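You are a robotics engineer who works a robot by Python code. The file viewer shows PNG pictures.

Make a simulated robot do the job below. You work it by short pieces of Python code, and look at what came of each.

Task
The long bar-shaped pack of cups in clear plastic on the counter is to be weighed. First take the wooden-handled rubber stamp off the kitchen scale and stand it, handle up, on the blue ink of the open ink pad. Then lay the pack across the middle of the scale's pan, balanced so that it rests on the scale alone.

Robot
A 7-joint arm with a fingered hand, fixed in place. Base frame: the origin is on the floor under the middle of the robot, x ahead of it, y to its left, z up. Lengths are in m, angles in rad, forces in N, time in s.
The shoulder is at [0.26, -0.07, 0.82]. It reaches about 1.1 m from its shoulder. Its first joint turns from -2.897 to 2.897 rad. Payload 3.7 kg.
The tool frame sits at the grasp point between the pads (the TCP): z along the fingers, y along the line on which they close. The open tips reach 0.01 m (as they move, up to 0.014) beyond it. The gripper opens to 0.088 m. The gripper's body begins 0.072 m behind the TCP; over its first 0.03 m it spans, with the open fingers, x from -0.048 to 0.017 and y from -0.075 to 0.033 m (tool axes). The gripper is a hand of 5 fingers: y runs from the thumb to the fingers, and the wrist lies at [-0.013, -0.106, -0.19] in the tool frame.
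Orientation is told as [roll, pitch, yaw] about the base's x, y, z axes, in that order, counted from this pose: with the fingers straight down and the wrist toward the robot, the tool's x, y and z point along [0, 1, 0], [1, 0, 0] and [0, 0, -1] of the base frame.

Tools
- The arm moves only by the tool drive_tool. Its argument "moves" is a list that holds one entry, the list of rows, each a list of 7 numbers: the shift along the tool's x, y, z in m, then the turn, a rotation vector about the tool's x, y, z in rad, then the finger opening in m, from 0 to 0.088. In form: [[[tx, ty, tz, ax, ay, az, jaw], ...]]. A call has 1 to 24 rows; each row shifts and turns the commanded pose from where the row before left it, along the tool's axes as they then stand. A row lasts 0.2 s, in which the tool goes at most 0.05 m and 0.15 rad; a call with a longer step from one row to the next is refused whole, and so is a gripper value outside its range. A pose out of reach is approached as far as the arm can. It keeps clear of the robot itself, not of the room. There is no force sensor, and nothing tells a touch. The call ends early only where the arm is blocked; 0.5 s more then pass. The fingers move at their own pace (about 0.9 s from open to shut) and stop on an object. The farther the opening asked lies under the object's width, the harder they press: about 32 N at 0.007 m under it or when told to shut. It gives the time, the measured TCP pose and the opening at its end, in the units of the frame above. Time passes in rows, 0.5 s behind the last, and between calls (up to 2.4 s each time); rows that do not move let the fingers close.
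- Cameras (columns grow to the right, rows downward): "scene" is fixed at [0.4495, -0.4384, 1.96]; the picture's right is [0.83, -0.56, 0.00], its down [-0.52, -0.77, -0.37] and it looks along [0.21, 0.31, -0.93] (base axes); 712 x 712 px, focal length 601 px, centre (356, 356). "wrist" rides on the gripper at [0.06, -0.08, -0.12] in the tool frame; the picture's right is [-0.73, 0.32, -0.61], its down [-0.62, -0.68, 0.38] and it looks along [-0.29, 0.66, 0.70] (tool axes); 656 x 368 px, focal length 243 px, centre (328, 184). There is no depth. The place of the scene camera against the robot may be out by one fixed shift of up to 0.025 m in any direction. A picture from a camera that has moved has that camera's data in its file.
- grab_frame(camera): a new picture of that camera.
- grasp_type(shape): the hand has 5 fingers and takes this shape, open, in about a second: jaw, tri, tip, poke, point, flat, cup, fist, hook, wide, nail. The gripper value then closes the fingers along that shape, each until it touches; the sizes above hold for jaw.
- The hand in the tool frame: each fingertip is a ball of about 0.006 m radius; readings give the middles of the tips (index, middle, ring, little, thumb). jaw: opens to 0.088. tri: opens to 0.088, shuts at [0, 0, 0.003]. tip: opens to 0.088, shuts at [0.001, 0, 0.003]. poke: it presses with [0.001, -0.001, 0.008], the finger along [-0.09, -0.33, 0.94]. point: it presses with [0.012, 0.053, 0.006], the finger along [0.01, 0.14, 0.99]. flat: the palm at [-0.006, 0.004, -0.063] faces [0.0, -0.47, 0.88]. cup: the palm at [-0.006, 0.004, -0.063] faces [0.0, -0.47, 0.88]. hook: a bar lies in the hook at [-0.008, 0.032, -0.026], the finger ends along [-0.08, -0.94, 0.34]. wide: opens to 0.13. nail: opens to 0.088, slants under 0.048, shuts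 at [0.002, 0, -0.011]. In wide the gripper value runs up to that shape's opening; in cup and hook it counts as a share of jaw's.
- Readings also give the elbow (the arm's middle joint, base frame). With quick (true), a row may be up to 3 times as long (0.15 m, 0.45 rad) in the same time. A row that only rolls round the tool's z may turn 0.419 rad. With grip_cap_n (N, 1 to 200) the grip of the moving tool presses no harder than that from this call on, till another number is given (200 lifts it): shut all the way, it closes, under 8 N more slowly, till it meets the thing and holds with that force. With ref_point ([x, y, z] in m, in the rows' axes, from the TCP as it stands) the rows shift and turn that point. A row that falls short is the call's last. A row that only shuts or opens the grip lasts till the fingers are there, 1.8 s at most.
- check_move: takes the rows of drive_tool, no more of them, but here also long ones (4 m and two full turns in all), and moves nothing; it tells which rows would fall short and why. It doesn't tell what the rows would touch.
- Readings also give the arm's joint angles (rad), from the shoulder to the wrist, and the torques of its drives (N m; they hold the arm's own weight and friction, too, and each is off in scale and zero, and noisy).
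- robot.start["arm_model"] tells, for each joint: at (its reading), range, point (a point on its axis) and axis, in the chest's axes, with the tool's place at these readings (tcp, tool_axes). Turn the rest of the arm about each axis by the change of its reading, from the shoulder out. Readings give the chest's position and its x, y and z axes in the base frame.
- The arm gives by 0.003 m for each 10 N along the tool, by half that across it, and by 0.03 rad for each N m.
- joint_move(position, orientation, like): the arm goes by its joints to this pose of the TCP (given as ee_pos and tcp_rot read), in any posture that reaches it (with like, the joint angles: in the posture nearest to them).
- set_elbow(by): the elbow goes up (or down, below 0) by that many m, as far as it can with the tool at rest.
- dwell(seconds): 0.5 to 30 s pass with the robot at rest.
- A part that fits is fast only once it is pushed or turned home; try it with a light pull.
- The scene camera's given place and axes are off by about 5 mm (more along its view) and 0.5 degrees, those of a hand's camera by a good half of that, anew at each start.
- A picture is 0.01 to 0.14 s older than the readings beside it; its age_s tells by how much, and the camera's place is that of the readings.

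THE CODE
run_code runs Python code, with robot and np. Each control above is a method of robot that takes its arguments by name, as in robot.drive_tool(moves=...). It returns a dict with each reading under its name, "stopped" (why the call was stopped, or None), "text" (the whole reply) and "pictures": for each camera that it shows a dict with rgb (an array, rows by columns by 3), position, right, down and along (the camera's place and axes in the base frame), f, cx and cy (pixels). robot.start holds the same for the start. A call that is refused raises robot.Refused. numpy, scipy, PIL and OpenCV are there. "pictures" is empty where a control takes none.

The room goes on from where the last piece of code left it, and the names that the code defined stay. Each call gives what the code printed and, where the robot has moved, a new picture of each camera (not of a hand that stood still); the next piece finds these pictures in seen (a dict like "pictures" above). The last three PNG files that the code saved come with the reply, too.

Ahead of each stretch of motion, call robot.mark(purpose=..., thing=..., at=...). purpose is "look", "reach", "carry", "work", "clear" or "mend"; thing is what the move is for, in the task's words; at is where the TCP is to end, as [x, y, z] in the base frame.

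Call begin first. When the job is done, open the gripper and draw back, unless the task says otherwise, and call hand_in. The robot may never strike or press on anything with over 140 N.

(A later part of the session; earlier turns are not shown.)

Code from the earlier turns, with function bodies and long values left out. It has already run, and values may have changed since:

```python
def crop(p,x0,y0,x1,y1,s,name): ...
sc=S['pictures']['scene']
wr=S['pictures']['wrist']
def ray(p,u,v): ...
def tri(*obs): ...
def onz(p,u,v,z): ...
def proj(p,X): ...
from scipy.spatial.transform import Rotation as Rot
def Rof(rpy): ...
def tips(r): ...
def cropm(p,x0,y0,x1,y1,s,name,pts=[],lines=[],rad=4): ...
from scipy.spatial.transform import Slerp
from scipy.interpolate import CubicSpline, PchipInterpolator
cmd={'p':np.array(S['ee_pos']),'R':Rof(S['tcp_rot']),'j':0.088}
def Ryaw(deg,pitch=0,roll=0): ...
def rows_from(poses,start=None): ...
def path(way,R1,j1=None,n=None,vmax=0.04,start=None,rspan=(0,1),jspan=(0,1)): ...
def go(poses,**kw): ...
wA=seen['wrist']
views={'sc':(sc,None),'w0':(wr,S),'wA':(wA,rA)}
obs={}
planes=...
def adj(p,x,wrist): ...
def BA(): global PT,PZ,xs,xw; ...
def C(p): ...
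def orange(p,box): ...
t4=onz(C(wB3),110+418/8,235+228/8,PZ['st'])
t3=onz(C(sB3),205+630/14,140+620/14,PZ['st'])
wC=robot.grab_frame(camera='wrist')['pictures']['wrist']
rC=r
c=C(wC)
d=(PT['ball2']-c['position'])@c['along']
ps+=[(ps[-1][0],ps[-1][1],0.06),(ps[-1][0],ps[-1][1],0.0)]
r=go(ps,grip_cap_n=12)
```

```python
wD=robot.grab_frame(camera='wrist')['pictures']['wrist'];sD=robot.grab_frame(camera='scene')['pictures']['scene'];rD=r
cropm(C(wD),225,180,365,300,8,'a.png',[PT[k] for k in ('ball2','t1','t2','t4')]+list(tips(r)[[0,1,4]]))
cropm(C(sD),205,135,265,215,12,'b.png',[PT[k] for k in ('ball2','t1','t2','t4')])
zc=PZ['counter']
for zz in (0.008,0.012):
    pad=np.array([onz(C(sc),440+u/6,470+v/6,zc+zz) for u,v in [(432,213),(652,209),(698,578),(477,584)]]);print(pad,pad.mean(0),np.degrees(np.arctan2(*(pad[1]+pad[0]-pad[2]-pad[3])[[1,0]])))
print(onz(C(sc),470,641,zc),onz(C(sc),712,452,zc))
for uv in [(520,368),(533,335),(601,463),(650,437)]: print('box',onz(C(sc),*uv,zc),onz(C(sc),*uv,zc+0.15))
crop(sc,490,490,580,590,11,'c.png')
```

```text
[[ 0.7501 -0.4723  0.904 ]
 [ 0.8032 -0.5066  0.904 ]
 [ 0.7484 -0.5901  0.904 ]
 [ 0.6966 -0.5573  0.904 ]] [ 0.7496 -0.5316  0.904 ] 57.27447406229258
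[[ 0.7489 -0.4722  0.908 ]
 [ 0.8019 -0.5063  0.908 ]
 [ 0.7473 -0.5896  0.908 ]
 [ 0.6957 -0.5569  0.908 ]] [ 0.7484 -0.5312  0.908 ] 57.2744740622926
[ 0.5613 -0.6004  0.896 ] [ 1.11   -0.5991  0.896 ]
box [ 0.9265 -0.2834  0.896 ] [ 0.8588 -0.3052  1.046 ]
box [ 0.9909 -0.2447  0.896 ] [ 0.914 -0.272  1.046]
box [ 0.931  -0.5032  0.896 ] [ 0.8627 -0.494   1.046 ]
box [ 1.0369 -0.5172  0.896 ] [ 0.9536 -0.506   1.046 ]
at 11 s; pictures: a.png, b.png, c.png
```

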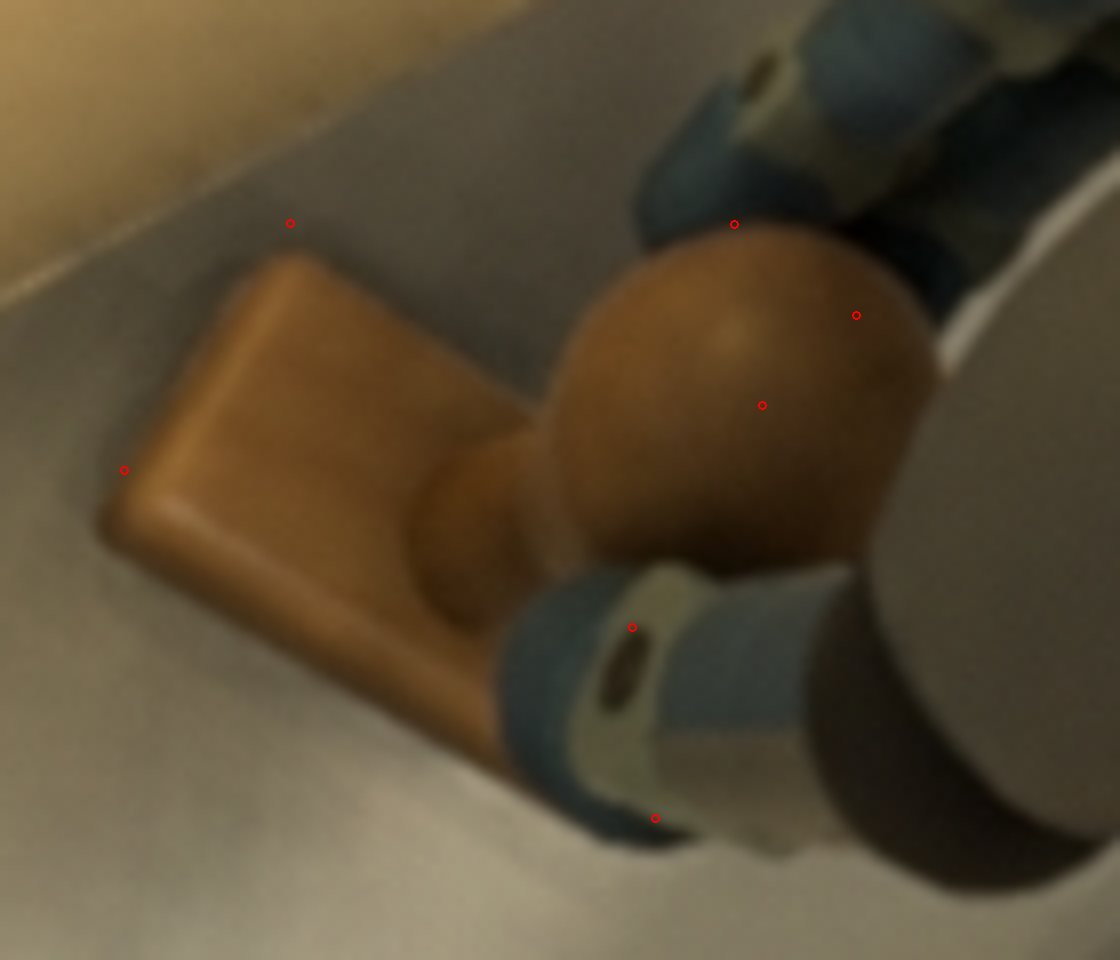

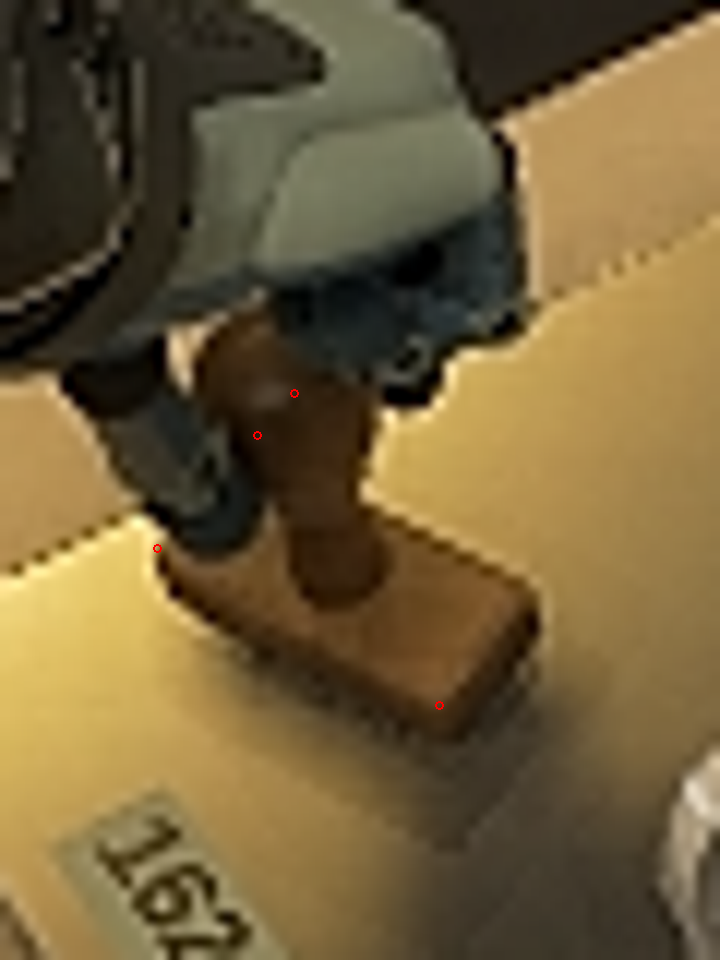

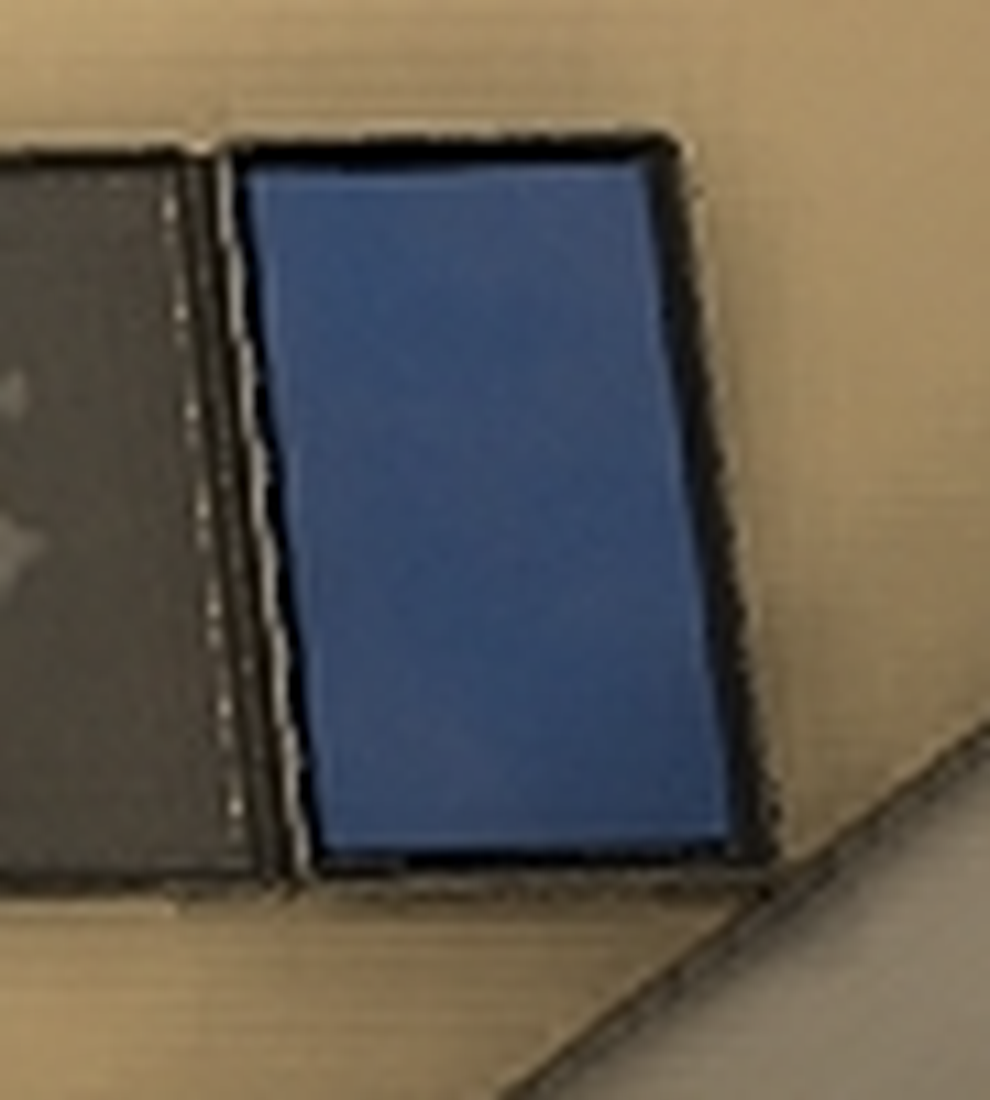

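```python
robot.mark(purpose="carry",thing="wooden-handled rubber stamp",at=[0.754,-0.523,0.967])
ps=path([[0.679,0.355,1.04],[0.68,0.27,1.095],[0.69,-0.1,1.10],[0.735,-0.45,1.07],[0.753,-0.52,1.005]],Ryaw(-33),0.0,n=24,rspan=(0.08,0.85))
rw=np.array(rows_from(ps));print(np.linalg.norm(rw[:,:3],axis=1).max(),np.linalg.norm(rw[:,3:6],axis=1).max())
```

```text
0.05260082164018548 0.06716033677707904
at 11 s; pictures: none, as the robot has not moved
```

```python
def path(way,R1,j1=None,n=None,vmax=0.04,start=None,rspan=(0,1),ramp=0.25):
    st=start or cmd
    P=np.array([st['p']]+[np.array(w,float) for w in way])
    s=np.r_[0,np.cumsum(np.linalg.norm(np.diff(P,axis=0),axis=1))]
    f=PchipInterpolator(s/s[-1],P)
    uu=np.linspace(0,1,400);PP=f(uu);al=np.r_[0,np.cumsum(np.linalg.norm(np.diff(PP,axis=0),axis=1))];L=al[-1]
    ang=Rot.from_matrix(st['R'].T@R1).magnitude()
    if j1 is None:j1=st['j']
    if n is None: n=max(3,int(np.ceil(max(L/vmax,ang/0.11/(rspan[1]-rspan[0]))/0.75)))
    tt=np.linspace(0,1,1001);v=np.minimum(1,np.minimum(tt,1-tt)/ramp);v=0.5-0.5*np.cos(np.pi*v);v=0.15+0.85*v
    e=np.cumsum(v);e=(e-e[0])/(e[-1]-e[0])
    sl=Slerp([0,1],Rot.from_matrix([st['R'],R1]));out=[]
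    for k in range(1,n+1):
        a=np.interp(k/n,tt,e);u=np.interp(a*L,al,uu)
        ra=float(np.clip((a-rspan[0])/(rspan[1]-rspan[0]),0,1))
        out.append((f(u),sl(ra).as_matrix(),j1))
    return out
ps=path([[0.679,0.352,1.035],[0.68,0.27,1.088],[0.69,-0.1,1.09],[0.735,-0.45,1.06],[0.752,-0.518,1.005]],Ryaw(-33),0.0,n=24,rspan=(0.08,0.85),ramp=0.18)
rw=np.array(rows_from(ps));m=np.linalg.norm(rw[:,:3],axis=1).max();print(m)
if m<0.05: r=go(ps)
```

```text
0.04805253806504101
time: 17.2
ee_pos: [0.7515, -0.5159, 1.0059]
tcp_rot: [0.002, 0.004, -0.572]
finger_gap: 0.021
shape: tri
fingertips: [[0.0083, 0.0145, 0.0033], [-0.0083, 0.0143, 0.004], [-0.0211, -0.0036, -0.0559], [-0.0311, -0.0052, -0.0584], [-0.0008, -0.0206, 0.0018]]
joint angles: [0.44, 0.257, -0.436, 1.592, 0.403, 0.719, -0.48]
joint torques: [0.01, -21.54, -0.77, -10.48, 0.2, -0.5, 0.03]
elbow: [0.3926, -0.1544, 1.261]
joints allow a turn about the tool's z of: [2.443, -2.094]
chest position: [0.2622, -0.0012, 0.8199]
chest axes: [[1.0, 0.0, -0.0011], [0.0, 1.0, 0.0009], [0.0011, -0.0009, 1.0]]
cmd [ 0.752 -0.518  1.005] err [-0.0005  0.0021  0.0009] [0.0039 0.0023 0.004 ]
at 17 s; pictures: scene, wrist
```

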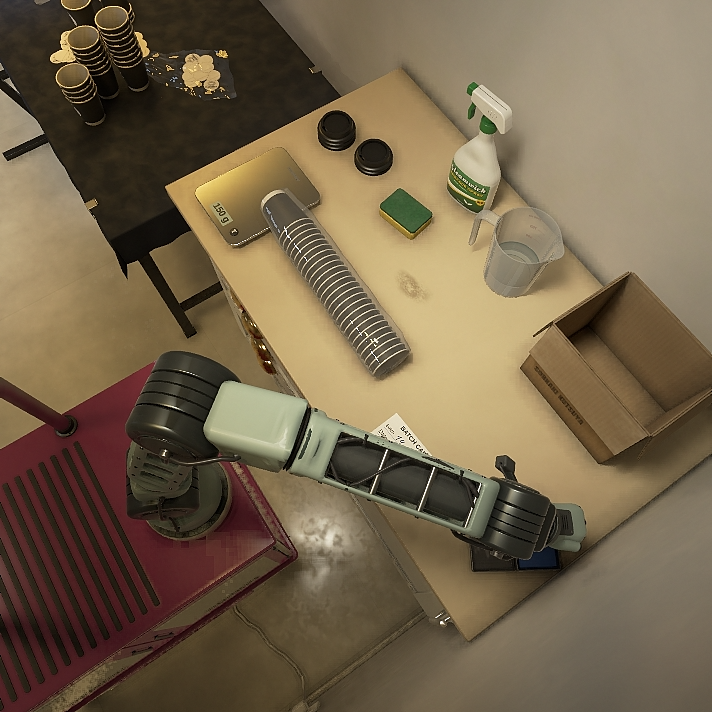

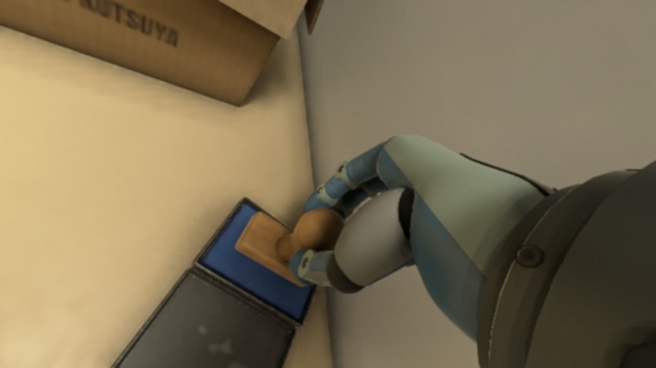

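```python
wE=robot.grab_frame(camera='wrist')['pictures']['wrist'];rE=r
cropm(C(wE),180,185,350,340,7,'a.png',list(pad)+[np.array([0.7484,-0.5312,0.908])])
cropm(C(wE),225,180,365,300,8,'b.png')
cropm(C(wE),90,0,420,368,3,'c.png',lines=[[[0.6,-0.6,zc],[1.1,-0.6,zc]]])
```

```text
at 17 s; pictures: a.png, b.png, c.png
```

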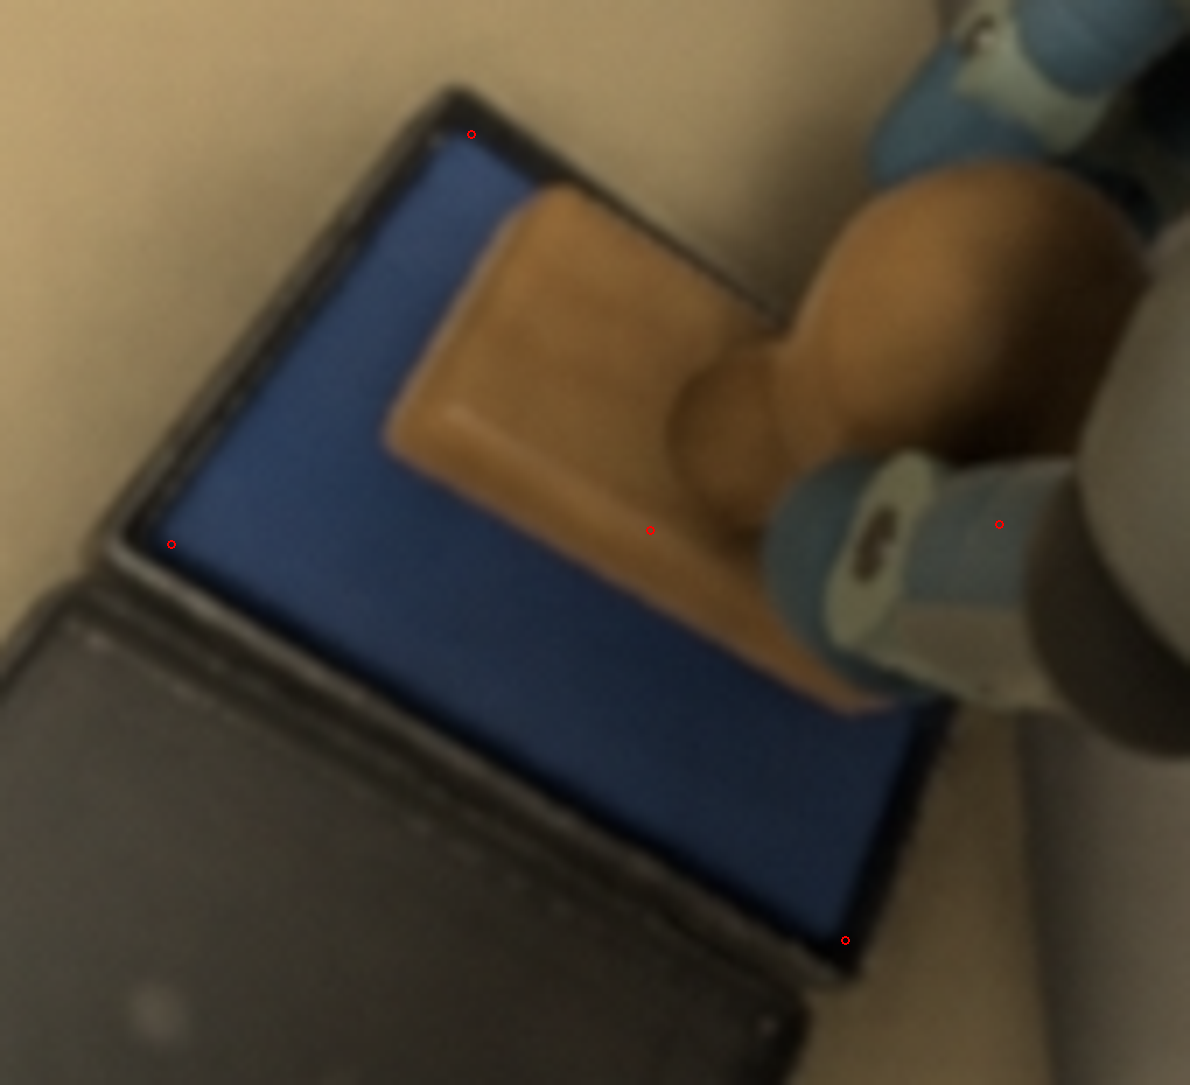

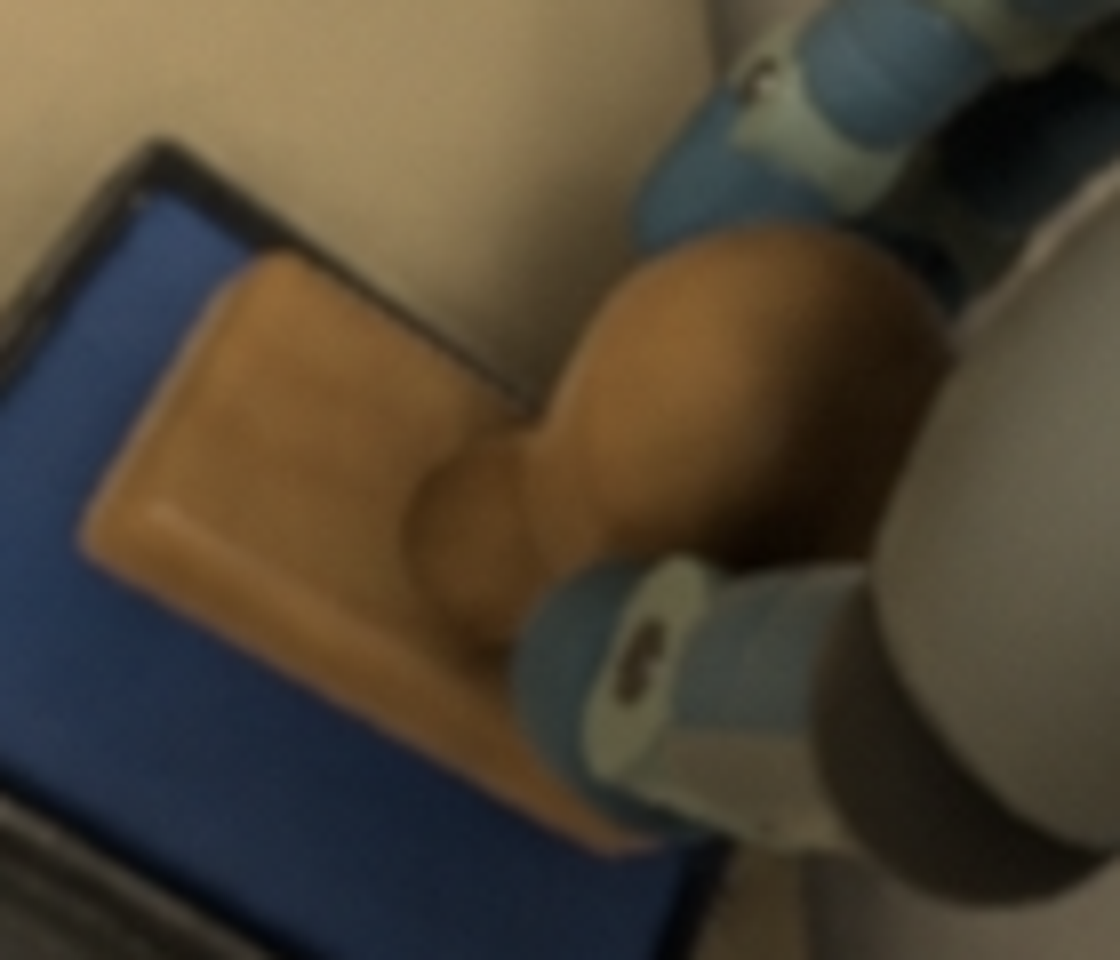

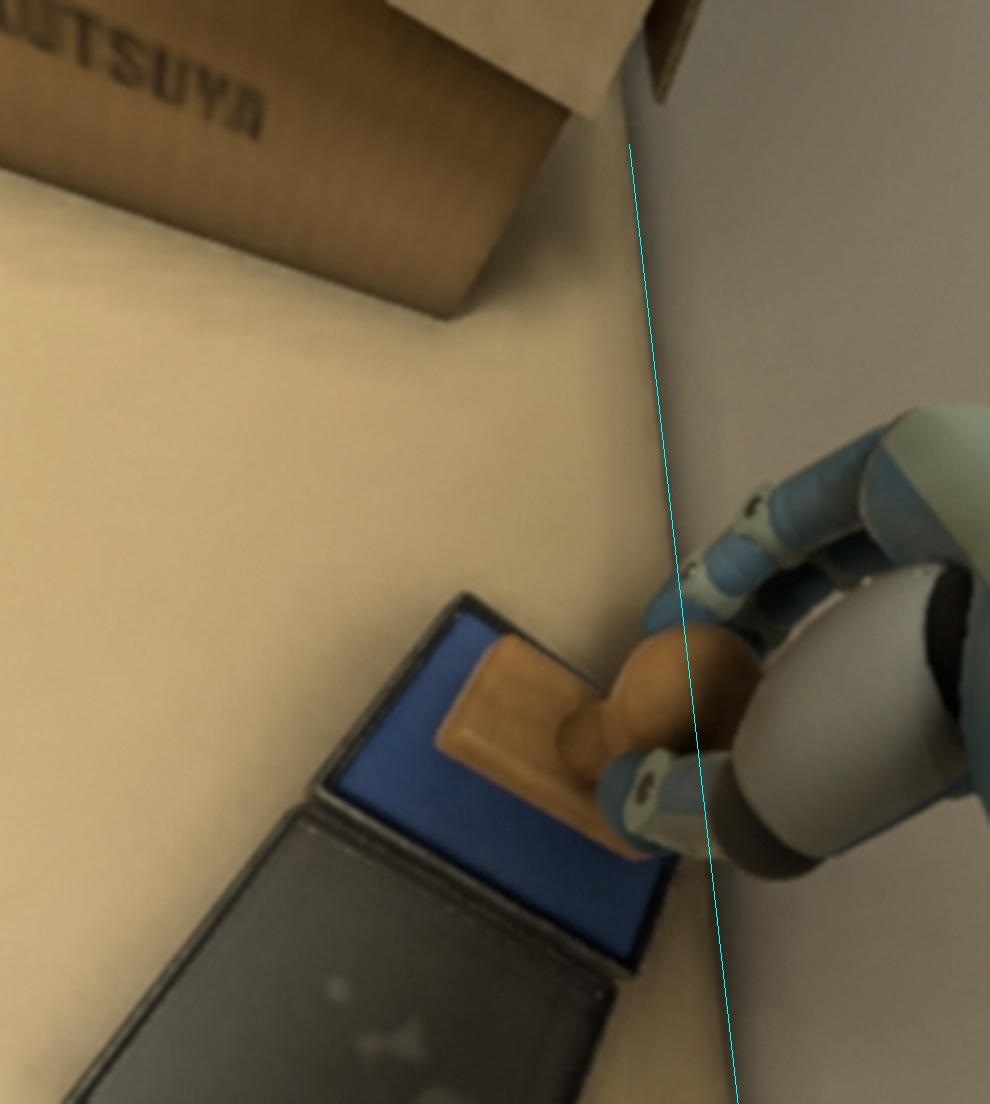

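```python
views['wE']=(wE,rE)
obs['p0']={'sc':(490+243/11,490+170/11),'wE':(180+158/7,185+535/7)}
obs['p1']={'sc':(490+645/11,490+163/11),'wE':(180+457/7,185+128/7)}
obs['p3']={'sc':(490+325/11,490+850/11),'wE':(180+838/7,185+942/7)}
obs['box']={'sc':(601,463.5),'wE':(90+450/3,321/3)}
planes['ink']=['p0','p1','p3'];planes['counter']+=['box']
BA()
pc=(PT['p1']+PT['p3'])/2;print('centre',pc,np.degrees(np.arctan2(*(PT['p0']-PT['p3'])[[1,0]])),np.linalg.norm(PT['p0']-PT['p3']),np.linalg.norm(PT['p0']-PT['p1']))
zt=rE['ee_pos'][2]-(rD['ee_pos'][2]-PZ['st'])
q=[onz(C(wE),225+u/8,180+v/8,zt) for u,v in [(275,243),(82,525),(625,845)]];print(np.array(q),(q[0]+q[2])/2,np.degrees(np.arctan2(*(q[1]-q[2])[[1,0]])),np.linalg.norm(q[1]-q[2]))
```

```text
cost 15.929125507419743 177 xs [-0.0011  0.0033  0.0042 -0.0034  0.0007 -0.0037] xw [0.0008 0.0009 0.0017 0.0014 0.0018 0.0022]
{'counter': np.float64(0.895796704751984), 'pan': np.float64(0.9173502395593391), 'sp': np.float64(0.926489654161243), 'st': np.float64(0.9295722308987483), 'ball': np.float64(0.9768279553127999), 'ink': np.float64(0.9086504479973073)} [0.0027 0.0024 0.0034 0.0023 0.0023 0.0037]
cardTL [ 0.6832 -0.2249  0.8959] [0.0019 0.0016 0.0028]
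cardBL [ 0.6065 -0.2302  0.8958] [0.0017 0.0014 0.0028]
cardTR [ 0.6919 -0.3525  0.8959] [0.0019 0.0016 0.0028]
lidBL [ 0.6281 -0.5175  0.9025] [0.0018 0.002  0.0042]
padBR [ 0.7501 -0.5956  0.9089] [0.0023 0.0024 0.0046]
stain [ 0.8572 -0.0281  0.8959] [0.002  0.0017 0.0028]
spongeTop [0.9608 0.1596 0.9265] [0.0029 0.0025 0.0034]
spongeR [0.9785 0.0703 0.9265] [0.0029 0.0023 0.0034]
spongeB [0.9172 0.0577 0.9265] [0.0027 0.0022 0.0034]
spongeL [0.8989 0.1451 0.9265] [0.0027 0.0024 0.0034]
ball [0.7401 0.3472 0.9769] [0.0019 0.0013 0.0024]
s1 [0.7195 0.3737 0.9296] [0.0019 0.0014 0.0024]
s2 [0.7338 0.3147 0.9297] [0.0019 0.0013 0.0024]
s3 [0.7614 0.3217 0.9297] [0.002  0.0014 0.0024]
T [0.623  0.2641 0.9174] [0.0016 0.0011 0.0024]
d1 [0.6351 0.3484 0.9173] [0.0016 0.001  0.0024]
d2 [0.6345 0.2883 0.9173] [0.0016 0.0011 0.0024]
d3 [0.6118 0.2888 0.9173] [0.0016 0.0011 0.0024]
d4 [0.6114 0.3486 0.9174] [0.0016 0.001  0.0024]
cBL [1.1732 0.4557 0.8957] [0.0035 0.0019 0.0028]
ball2 [0.6802 0.3599 0.9768] [0.0016 0.001  0.0023]
t1 [0.6555 0.3829 0.9293] [0.0016 0.001  0.0024]
t2 [0.6797 0.3273 0.9295] [0.0016 0.0011 0.0024]
t4 [0.6817 0.3941 0.9297] [0.0017 0.001  0.0024]
cFL [0.5606 0.4588 0.8957] [0.0016 0.0013 0.0028]
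p0 [ 0.7501 -0.4709  0.9086] [0.0014 0.0015 0.0037]
p1 [ 0.8026 -0.5044  0.9086] [0.0018 0.0018 0.0037]
p3 [ 0.6963 -0.5553  0.9087] [0.0013 0.0021 0.0036]
box [ 0.9297 -0.5017  0.8957] [0.0024 0.0019 0.0028]
centre [ 0.7494 -0.5298  0.9087] 57.46374779881475 0.10014407875261452 0.0622476653927735
[[ 0.7785 -0.4966  0.9592]
 [ 0.7521 -0.4794  0.9592]
 [ 0.7228 -0.53    0.9592]] [ 0.7506 -0.5133  0.9592] 59.840584671512026 0.0584824184391905
at 17 s; pictures: none, as the robot has not moved
```

```python
robot.mark(purpose="carry",thing="wooden-handled rubber stamp",at=[0.755,-0.525,0.967])
Rp=Ryaw(-35)
ps=path([[0.7548,-0.5255,0.982],[0.755,-0.526,0.9715]],Rp,0.0,n=4)
ps+=[(np.array([0.755,-0.526,0.9685]),Rp,0.0),(np.array([0.755,-0.526,0.9662]),Rp,0.0)]
r=go(ps)
```

```text
time: 18.7
ee_pos: [0.7566, -0.5238, 0.9709]
tcp_rot: [0.003, 0.003, -0.609]
finger_gap: 0.0195
shape: tri
fingertips: [[0.0083, 0.0145, 0.0033], [-0.0083, 0.0142, 0.0036], [-0.0211, -0.0036, -0.0559], [-0.0311, -0.0052, -0.0584], [0.001, -0.0187, 0.0023]]
joint angles: [0.447, 0.29, -0.431, 1.637, 0.426, 0.639, -0.476]
joint torques: [-0.71, -19.65, -0.23, -8.71, 0.05, -0.21, 0.05]
elbow: [0.4078, -0.1581, 1.2598]
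joints allow a turn about the tool's z of: [2.618, -2.269]
chest position: [0.2621, -0.0011, 0.8199]
chest axes: [[1.0, 0.0, -0.001], [0.0, 1.0, 0.0008], [0.001, -0.0008, 1.0]]
cmd [ 0.755  -0.526   0.9662] err [0.0016 0.0022 0.0047] [0.0042 0.0007 0.0019]
at 19 s; pictures: scene, wrist
```

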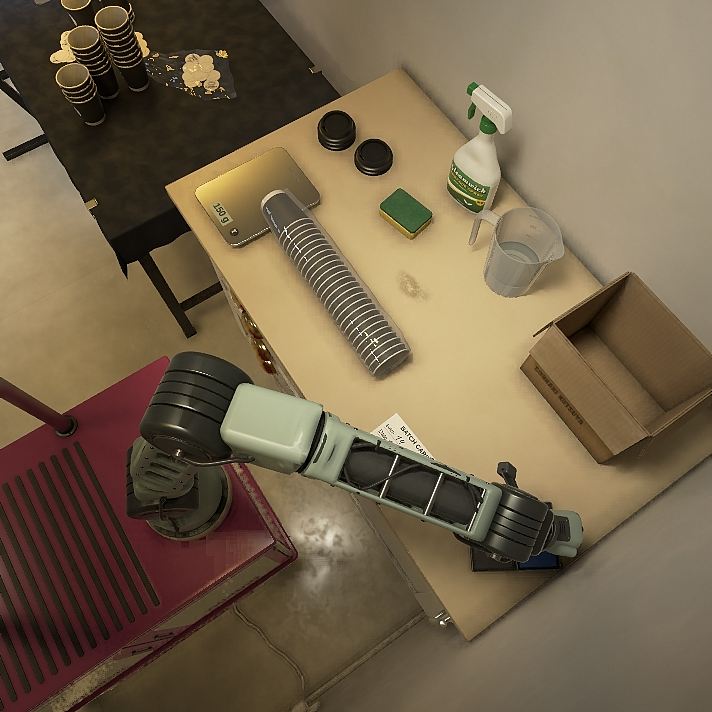

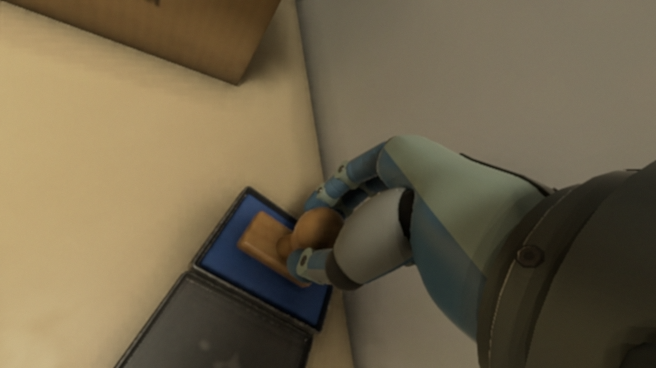

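```python
from scipy.ndimage import gaussian_filter, map_coordinates
from scipy.optimize import minimize
def projn(p,X):
    d=X-p['position'];z=d@p['along']
    return np.stack([p['cx']+p['f']*(d@p['right'])/z,p['cy']+p['f']*(d@p['down'])/z],-1)
def rings(x,N,th):
    A,B,rad=x[:3],x[3:6],x[6]
    a=(B-A)/np.linalg.norm(B-A);e1=np.cross(a,[0,0,1]);e1/=np.linalg.norm(e1);e2=np.cross(e1,a)
    cs=A+np.linspace(0,1,N)[:,None]*(B-A)
    n=np.cos(th)[:,None]*e1+np.sin(th)[:,None]*e2
    return cs[:,None,:]+rad*n[None],n
def hp(p,s):
    g=p['rgb'].astype(float).mean(2);return gaussian_filter(g,s)-gaussian_filter(g,s*3)
cams=[C(sc),C(wr)];th=np.linspace(0,2*np.pi,90,endpoint=False)
def score(x,N,ims):
    P,n=rings(x,N,th);tot=0
    for c,im in zip(cams,ims):
        v=c['position']-P;v/=np.linalg.norm(v,axis=-1,keepdims=True)
        w=np.clip(((v*n[None]).sum(-1)-0.15)*4,0,1)
        uv=projn(c,P);val=map_coordinates(im,[uv[...,1]-0.5,uv[...,0]-0.5],order=1,mode='constant')
        tot+=(np.clip(val,-25,25)*w).sum()/w.sum()
    return -tot
ims=[hp(sc,0.8),hp(wr,0.9)]
A0=tri((cams[0],240+748/5,170+925/5),(cams[1],1040/4,700/4))[0];print(A0)
res=[]
rng=np.random.default_rng(0)
for N in (23,24,25,26):
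    best=None
    for t in range(10):
        x0=np.array([0.722,-0.146,0.937,0.724,0.195,0.952,0.04])+rng.normal(0,0.004,7)*[1,1,1,1,1,1,0.3]
        o=minimize(lambda y:score(y/100,N,ims),x0*100,method='Powell',options=dict(maxiter=8,xtol=1e-2,direc=np.eye(7)*0.2))
        if best is None or o.fun<best.fun:best=o
    print(N,best.fun,best.x/100);res.append((best.fun,N,best.x/100))
_,N,xp=min(res,key=lambda t:t[0])
P,n=rings(xp,N,np.linspace(-0.2,np.pi+0.2,30))
cropm(cams[0],240,170,440,400,5,'a.png',lines=list(P))
cropm(cams[1],0,0,300,210,4,'b.png',lines=list(P))
```

```text
[ 0.7178 -0.146   0.9437]
23 -22.38901333810461 [ 0.7062 -0.1013  0.9541  0.7196  0.1875  0.9579  0.0434]
24 -43.805709955088446 [ 0.7199 -0.1229  0.9379  0.7203  0.1902  0.9475  0.036 ]
25 -44.15565398738586 [ 0.7189 -0.137   0.9398  0.7189  0.1897  0.9497  0.0346]
26 -43.51198366567673 [ 0.7175 -0.1518  0.9415  0.7197  0.1879  0.9494  0.0368]
at 19 s; pictures: a.png, b.png
```

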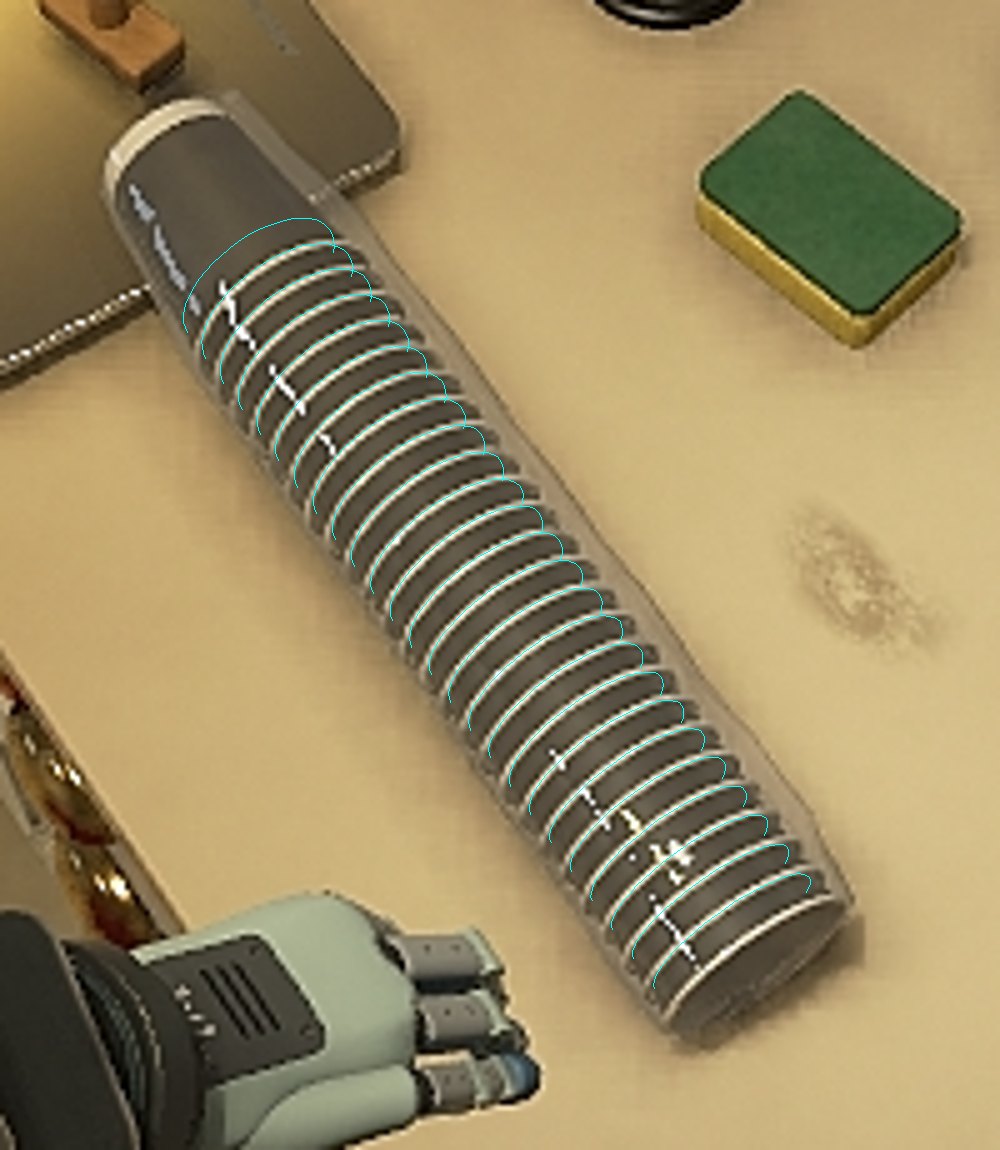

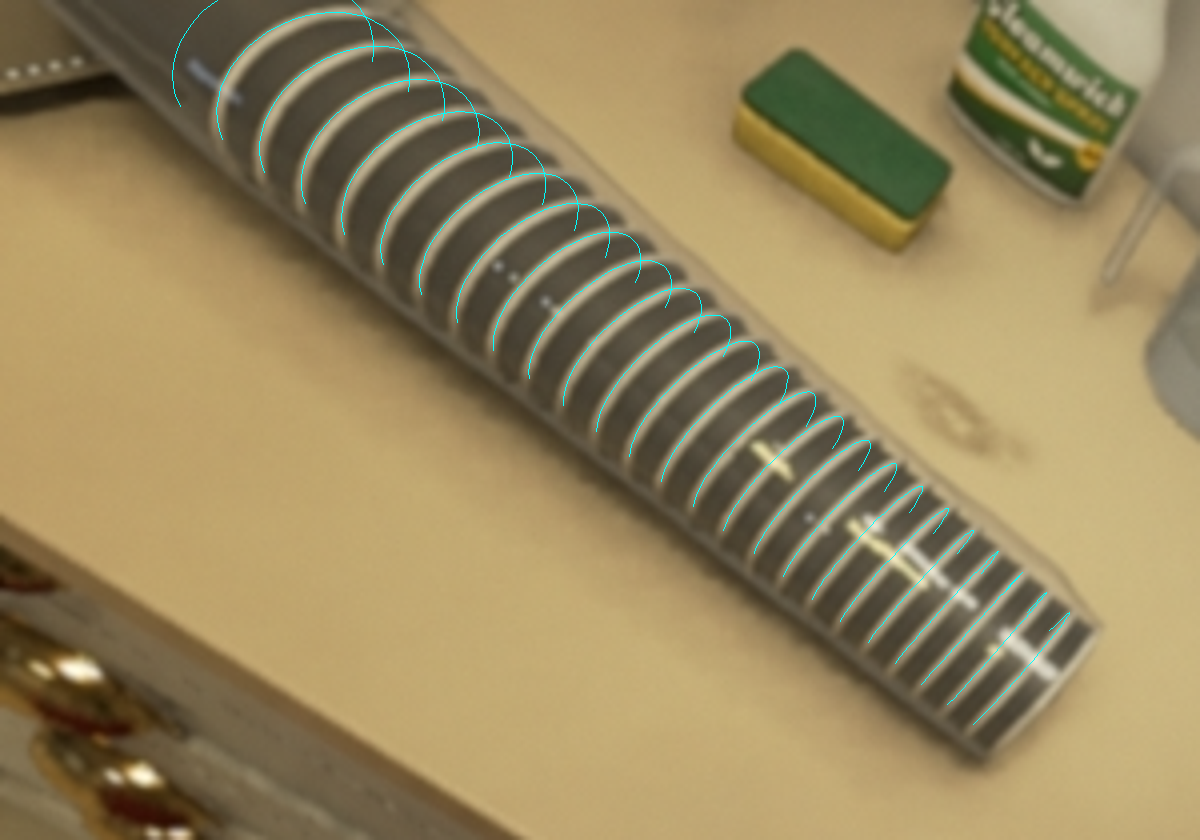

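```python
best=None
for t in range(14):
    x0=np.array([0.721,-0.149,0.935,0.721,0.178,0.945,0.039])+rng.normal(0,0.0015,7)*[1,1,1,1,1,1,0.7]
    o=minimize(lambda y:score(y/100,25,ims),x0*100,method='Nelder-Mead',options=dict(maxiter=1500,initial_simplex=np.vstack([x0*100,x0*100+np.eye(7)*0.15])))
    if best is None or o.fun<best.fun:best=o
xp=best.x/100;print(best.fun,xp,np.degrees(np.arctan2(xp[5]-xp[2],xp[4]-xp[1])))
P,n=rings(xp,25,np.linspace(-0.2,np.pi+0.2,30))
cropm(cams[0],240,170,440,400,5,'a.png',lines=list(P[::3]))
cropm(C(wA),190,200,420,368,5,'b.png',lines=list(P[-6:]))
cropm(C(wD),340,270,500,368,7,'c.png')
```

```text
-46.36377110846573 [ 0.7172 -0.1508  0.9428  0.718   0.1741  0.9514  0.0346] 1.5243155307167742
at 19 s; pictures: a.png, b.png, c.png
```

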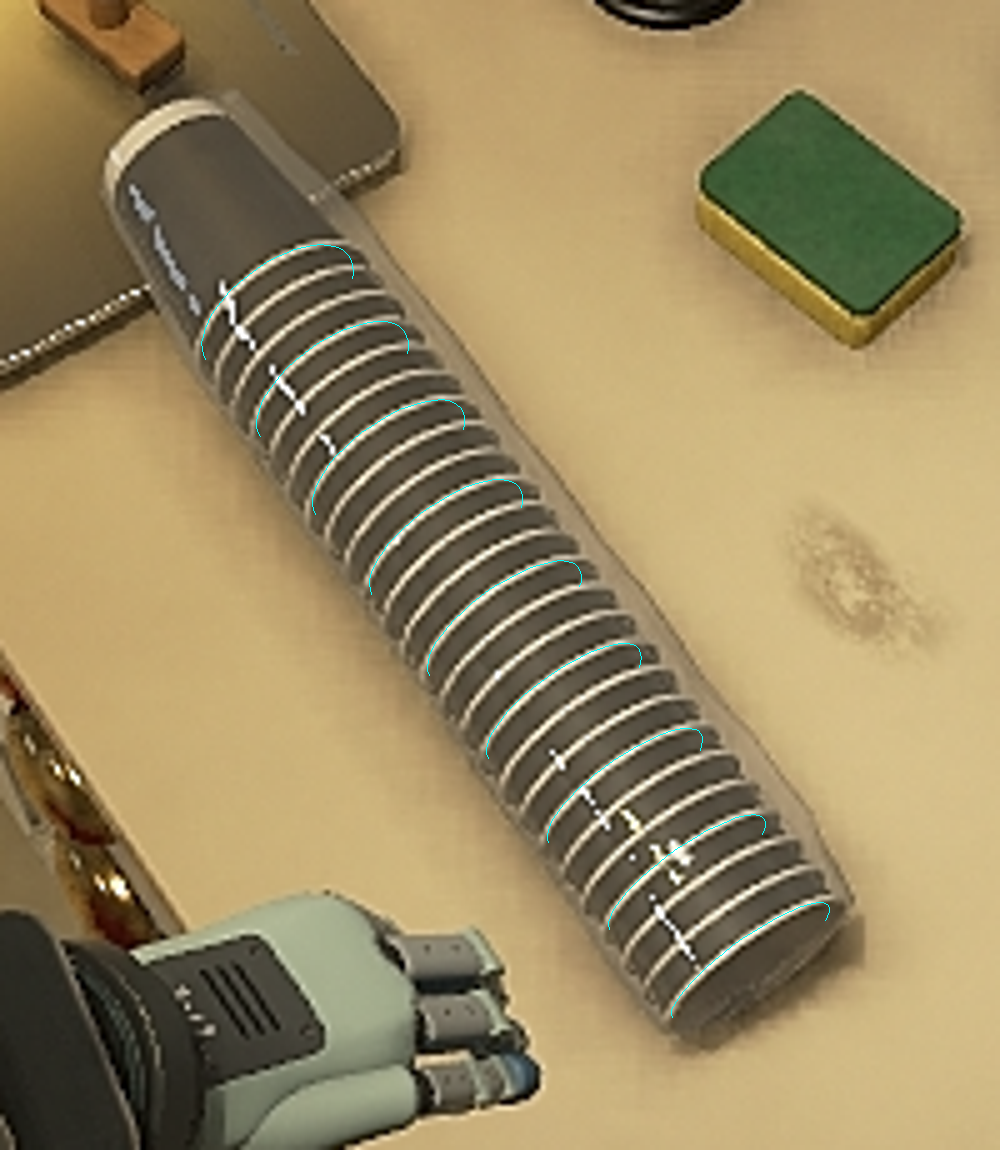

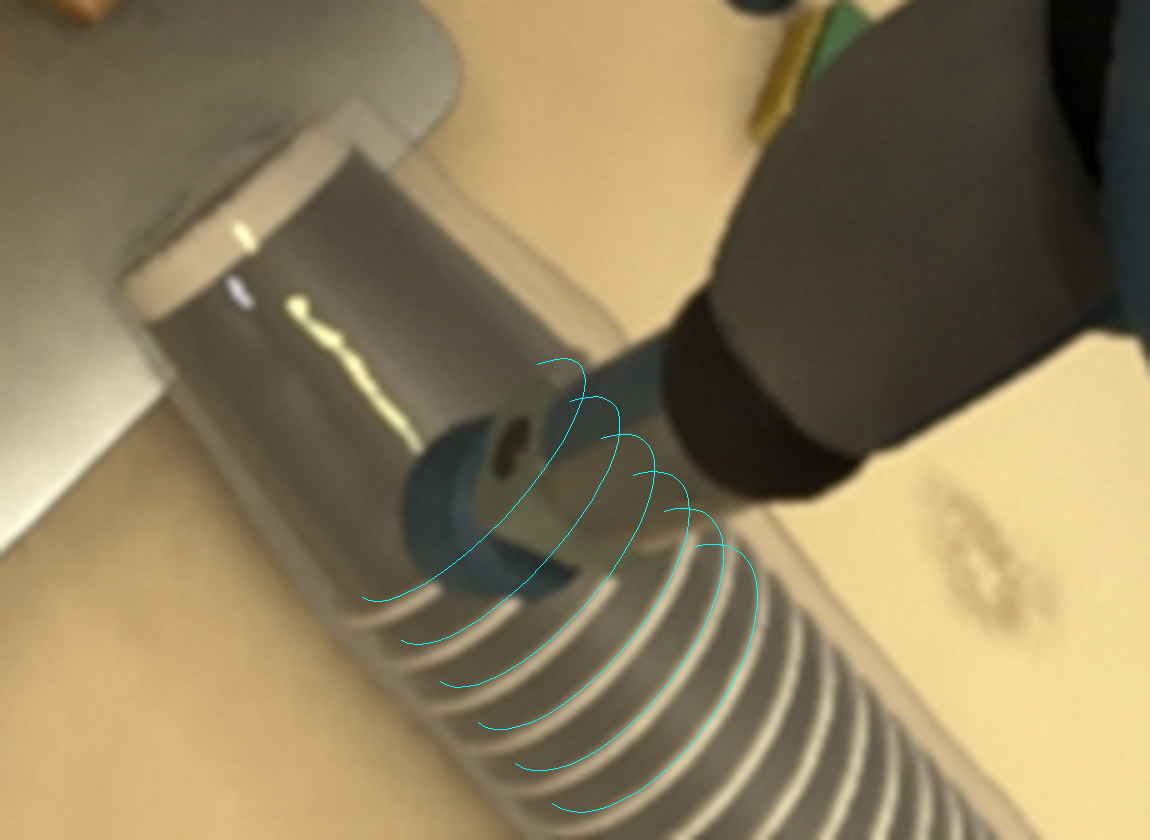

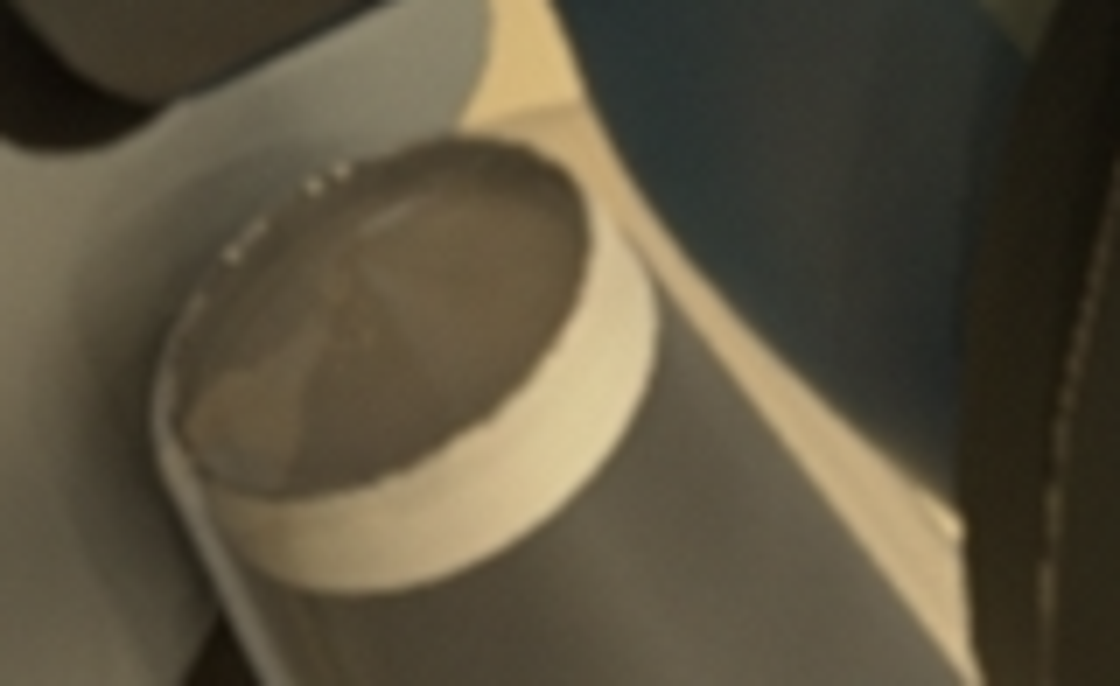

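```python
robot.mark(purpose="clear",thing="wooden-handled rubber stamp",at=[0.752,-0.52,1.04])
p0=cmd['p']+[0,0,0.003]
ps=[(p0,Rp,0.0),(p0,Rp,0.058)]
ps+=path([[0.755,-0.5255,1.0],[0.752,-0.518,1.04]],Rp,0.058,n=4,start=dict(p=p0,R=Rp,j=0.058))
r=go(ps)
robot.mark(purpose="reach",thing="long bar-shaped pack of cups",at=[0.72,0.062,0.937])
Rg=Ryaw(0,roll=1.5)
r=go(path([[0.74,-0.42,1.08],[0.722,-0.1,1.09],[0.72,0.062,1.05]],Rg,0.088,n=18,rspan=(0.05,0.9),ramp=0.22))
r=robot.grasp_type(shape="wide");print(r['text']);rF=r
```

```text
time: 21.2
ee_pos: [0.7517, -0.5169, 1.0425]
tcp_rot: [0.003, 0.005, -0.609]
finger_gap: 0.0593
shape: tri
fingertips: [[0.0081, 0.0342, 0.0039], [-0.0063, 0.0348, 0.0026], [-0.021, -0.0059, -0.0457], [-0.0301, -0.0067, -0.0517], [-0.0004, -0.0364, 0.0031]]
joint angles: [0.417, 0.25, -0.461, 1.518, 0.347, 0.787, -0.387]
joint torques: [0.24, -20.89, -0.58, -10.47, 0.24, -0.48, -0.01]
elbow: [0.3902, -0.1462, 1.2613]
joints allow a turn about the tool's z of: [2.269, -1.92]
chest position: [0.2622, -0.0011, 0.8199]
chest axes: [[1.0, 0.0, -0.001], [0.0, 1.0, 0.0009], [0.001, -0.0009, 1.0]]
cmd [ 0.752 -0.518  1.04 ] err [-0.0003  0.0011  0.0025] [0.0053 0.0024 0.0019]
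time: 25.3
ee_pos: [0.7211, 0.0644, 1.0529]
tcp_rot: [0.023, 0.0, -0.004]
finger_gap: 0.0801
shape: tri
fingertips: [[0.0075, 0.0493, 0.0018], [-0.0065, 0.05, 0.0036], [-0.021, -0.0059, -0.0457], [-0.0301, -0.0067, -0.0517], [-0.0009, -0.0493, 0.0018]]
joint angles: [-0.044, -0.182, 0.234, 1.953, -0.169, 0.745, 0.386]
joint torques: [-0.41, -7.56, 0.32, -10.92, -0.21, -0.6, 0.03]
elbow: [0.2151, -0.0637, 1.286]
joints allow a turn about the tool's z of: [2.269, -2.967]
chest position: [0.2607, -0.0004, 0.819]
chest axes: [[1.0, 0.0, -0.0009], [0.0, 1.0, 0.0002], [0.0009, -0.0002, 1.0]]
cmd [0.72  0.062 1.05 ] err [0.0011 0.0024 0.0029] [-0.0032  0.     -0.004 ]
time: 26.2
ee_pos: [0.7213, 0.0649, 1.0528]
tcp_rot: [0.023, 0.0, -0.004]
finger_gap: 0.1285
shape: wide
fingertips: [[0.0051, 0.0698, -0.0124], [-0.0093, 0.0705, -0.0108], [-0.0228, 0.0629, -0.0092], [-0.0394, 0.0561, -0.0223], [0.0, -0.0702, -0.0111]]
joint angles: [-0.044, -0.182, 0.234, 1.951, -0.169, 0.745, 0.387]
joint torques: [-0.32, -8.24, 0.15, -10.64, -0.17, -0.68, 0.01]
elbow: [0.218, -0.0635, 1.2824]
chest position: [0.2607, -0.0004, 0.819]
chest axes: [[1.0, 0.0, -0.0009], [0.0, 1.0, 0.0002], [0.0009, -0.0002, 1.0]]
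at 26 s; pictures: scene, wrist
```

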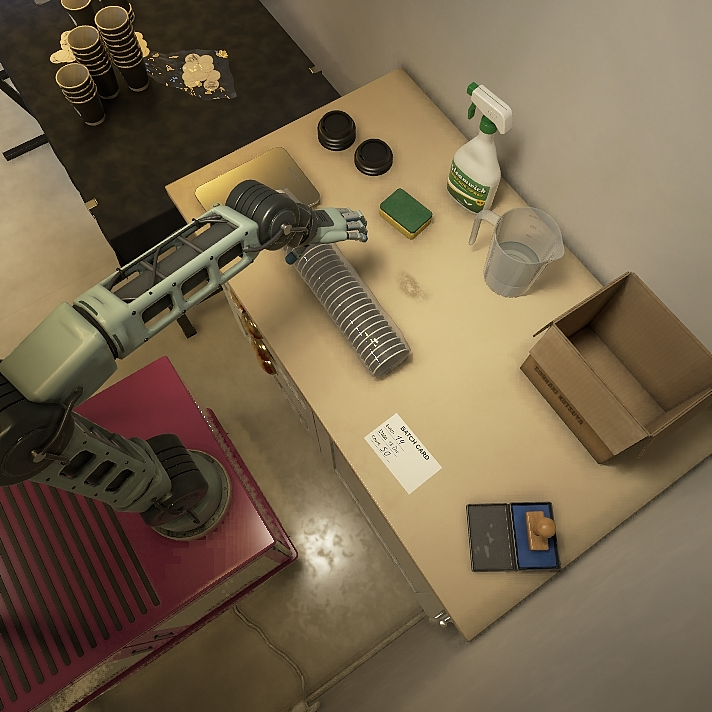

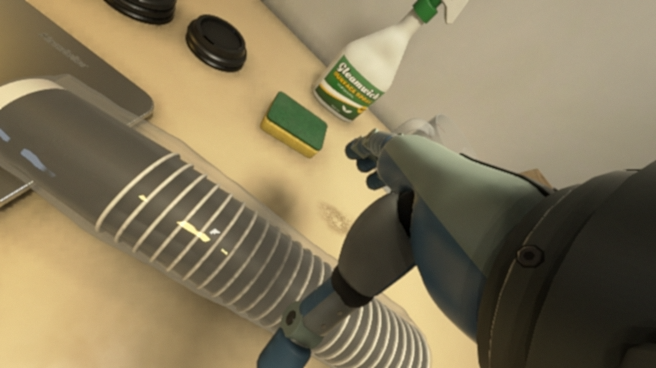

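```python
cmd['j']=0.13
wF=robot.grab_frame(camera='wrist')['pictures']['wrist'];sF=robot.grab_frame(camera='scene')['pictures']['scene']
crop(sF,490,490,580,590,10,'a.png')
cams=[C(sc),C(wr),C(wF),C(wA)];ims=[hp(sc,0.8),hp(wr,0.9),hp(wF,1.3),hp(wA,1.2)]
best=None
for t in range(10):
    x0=np.array([0.720,-0.150,0.937,0.720,0.175,0.946,0.039])+rng.normal(0,0.0012,7)*[1,1,1,1,1,1,0.7]
    o=minimize(lambda y:score(y/100,25,ims),x0*100,method='Nelder-Mead',options=dict(maxiter=1200,initial_simplex=np.vstack([x0*100,x0*100+np.eye(7)*0.15])))
    if best is None or o.fun<best.fun:best=o
xp=best.x/100;print(best.fun,xp,np.degrees(np.arctan2(xp[5]-xp[2],xp[4]-xp[1])))
P,n=rings(xp,25,np.linspace(-0.2,np.pi+0.2,30))
cropm(C(wF),0,50,450,368,3,'b.png',lines=list(P[::2]))
zp=PZ['pan']
E={'y+':[(wA,300/4,50+548/4),(wA,700/4,50+387/4),(sc,180+200/6,130+292/6),(sc,180+540/6,130+118/6)],
   'y-':[(wA,700/4,50+1105/4),(wA,860/4,50+945/4),(sc,180+400/6,130+660/6),(sc,180+790/6,130+448/6)],
   'x-':[(wA,150/4,50+820/4),(wA,450/4,50+1100/4),(sc,180+130/6,130+455/6),(sc,180+250/6,130+635/6)],
   'x+':[(wA,930/4,50+410/4),(wA,1090/4,50+595/4),(sc,180+680/6,130+180/6),(sc,180+800/6,130+335/6)]}
for k,L in E.items(): print(k,np.array([onz(C(p),u,v,zp)[:2] for p,u,v in L]).tolist())
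print('narrow end',tri((C(sc),240+165/5,170+138/5),(C(wA),190+235/5,200+200/5),(C(wD),340+385/7,270+320/7)))
```

```text
-68.12189357928024 [ 0.717  -0.1502  0.9427  0.7167  0.1731  0.9533  0.0342] 1.8841333648914305
y+ [[0.6516742477705274, 0.40306146974944357], [0.7551549790614553, 0.400221479302723], [0.6519896921494118, 0.4029024967973336], [0.7901187680629902, 0.4022470161787798]]
y- [[0.629922188956697, 0.23480917858710598], [0.6794544585550073, 0.2350440178715212], [0.6351230656902003, 0.23335102716515377], [0.7892617174456393, 0.2327656370890826]]
x- [[0.6001232353371387, 0.36216675946874005], [0.6004649325341465, 0.27564050075010743], [0.598999054907404, 0.3561465378032955], [0.5980650811322401, 0.2698433673630011]]
x+ [[0.8149938146076829, 0.3585842373819671], [0.8150373111853747, 0.268380866191526], [0.8174908150333399, 0.3509795571135509], [0.8173058889887822, 0.2707414696110375]]
narrow end (array([0.7186, 0.2623, 0.9546]), [array([-0.0025, -0.0021, -0.0022]), array([ 0.0001,  0.0022, -0.0001]), array([ 0.0024, -0.0001,  0.0023])])
at 26 s; pictures: a.png, b.png
```

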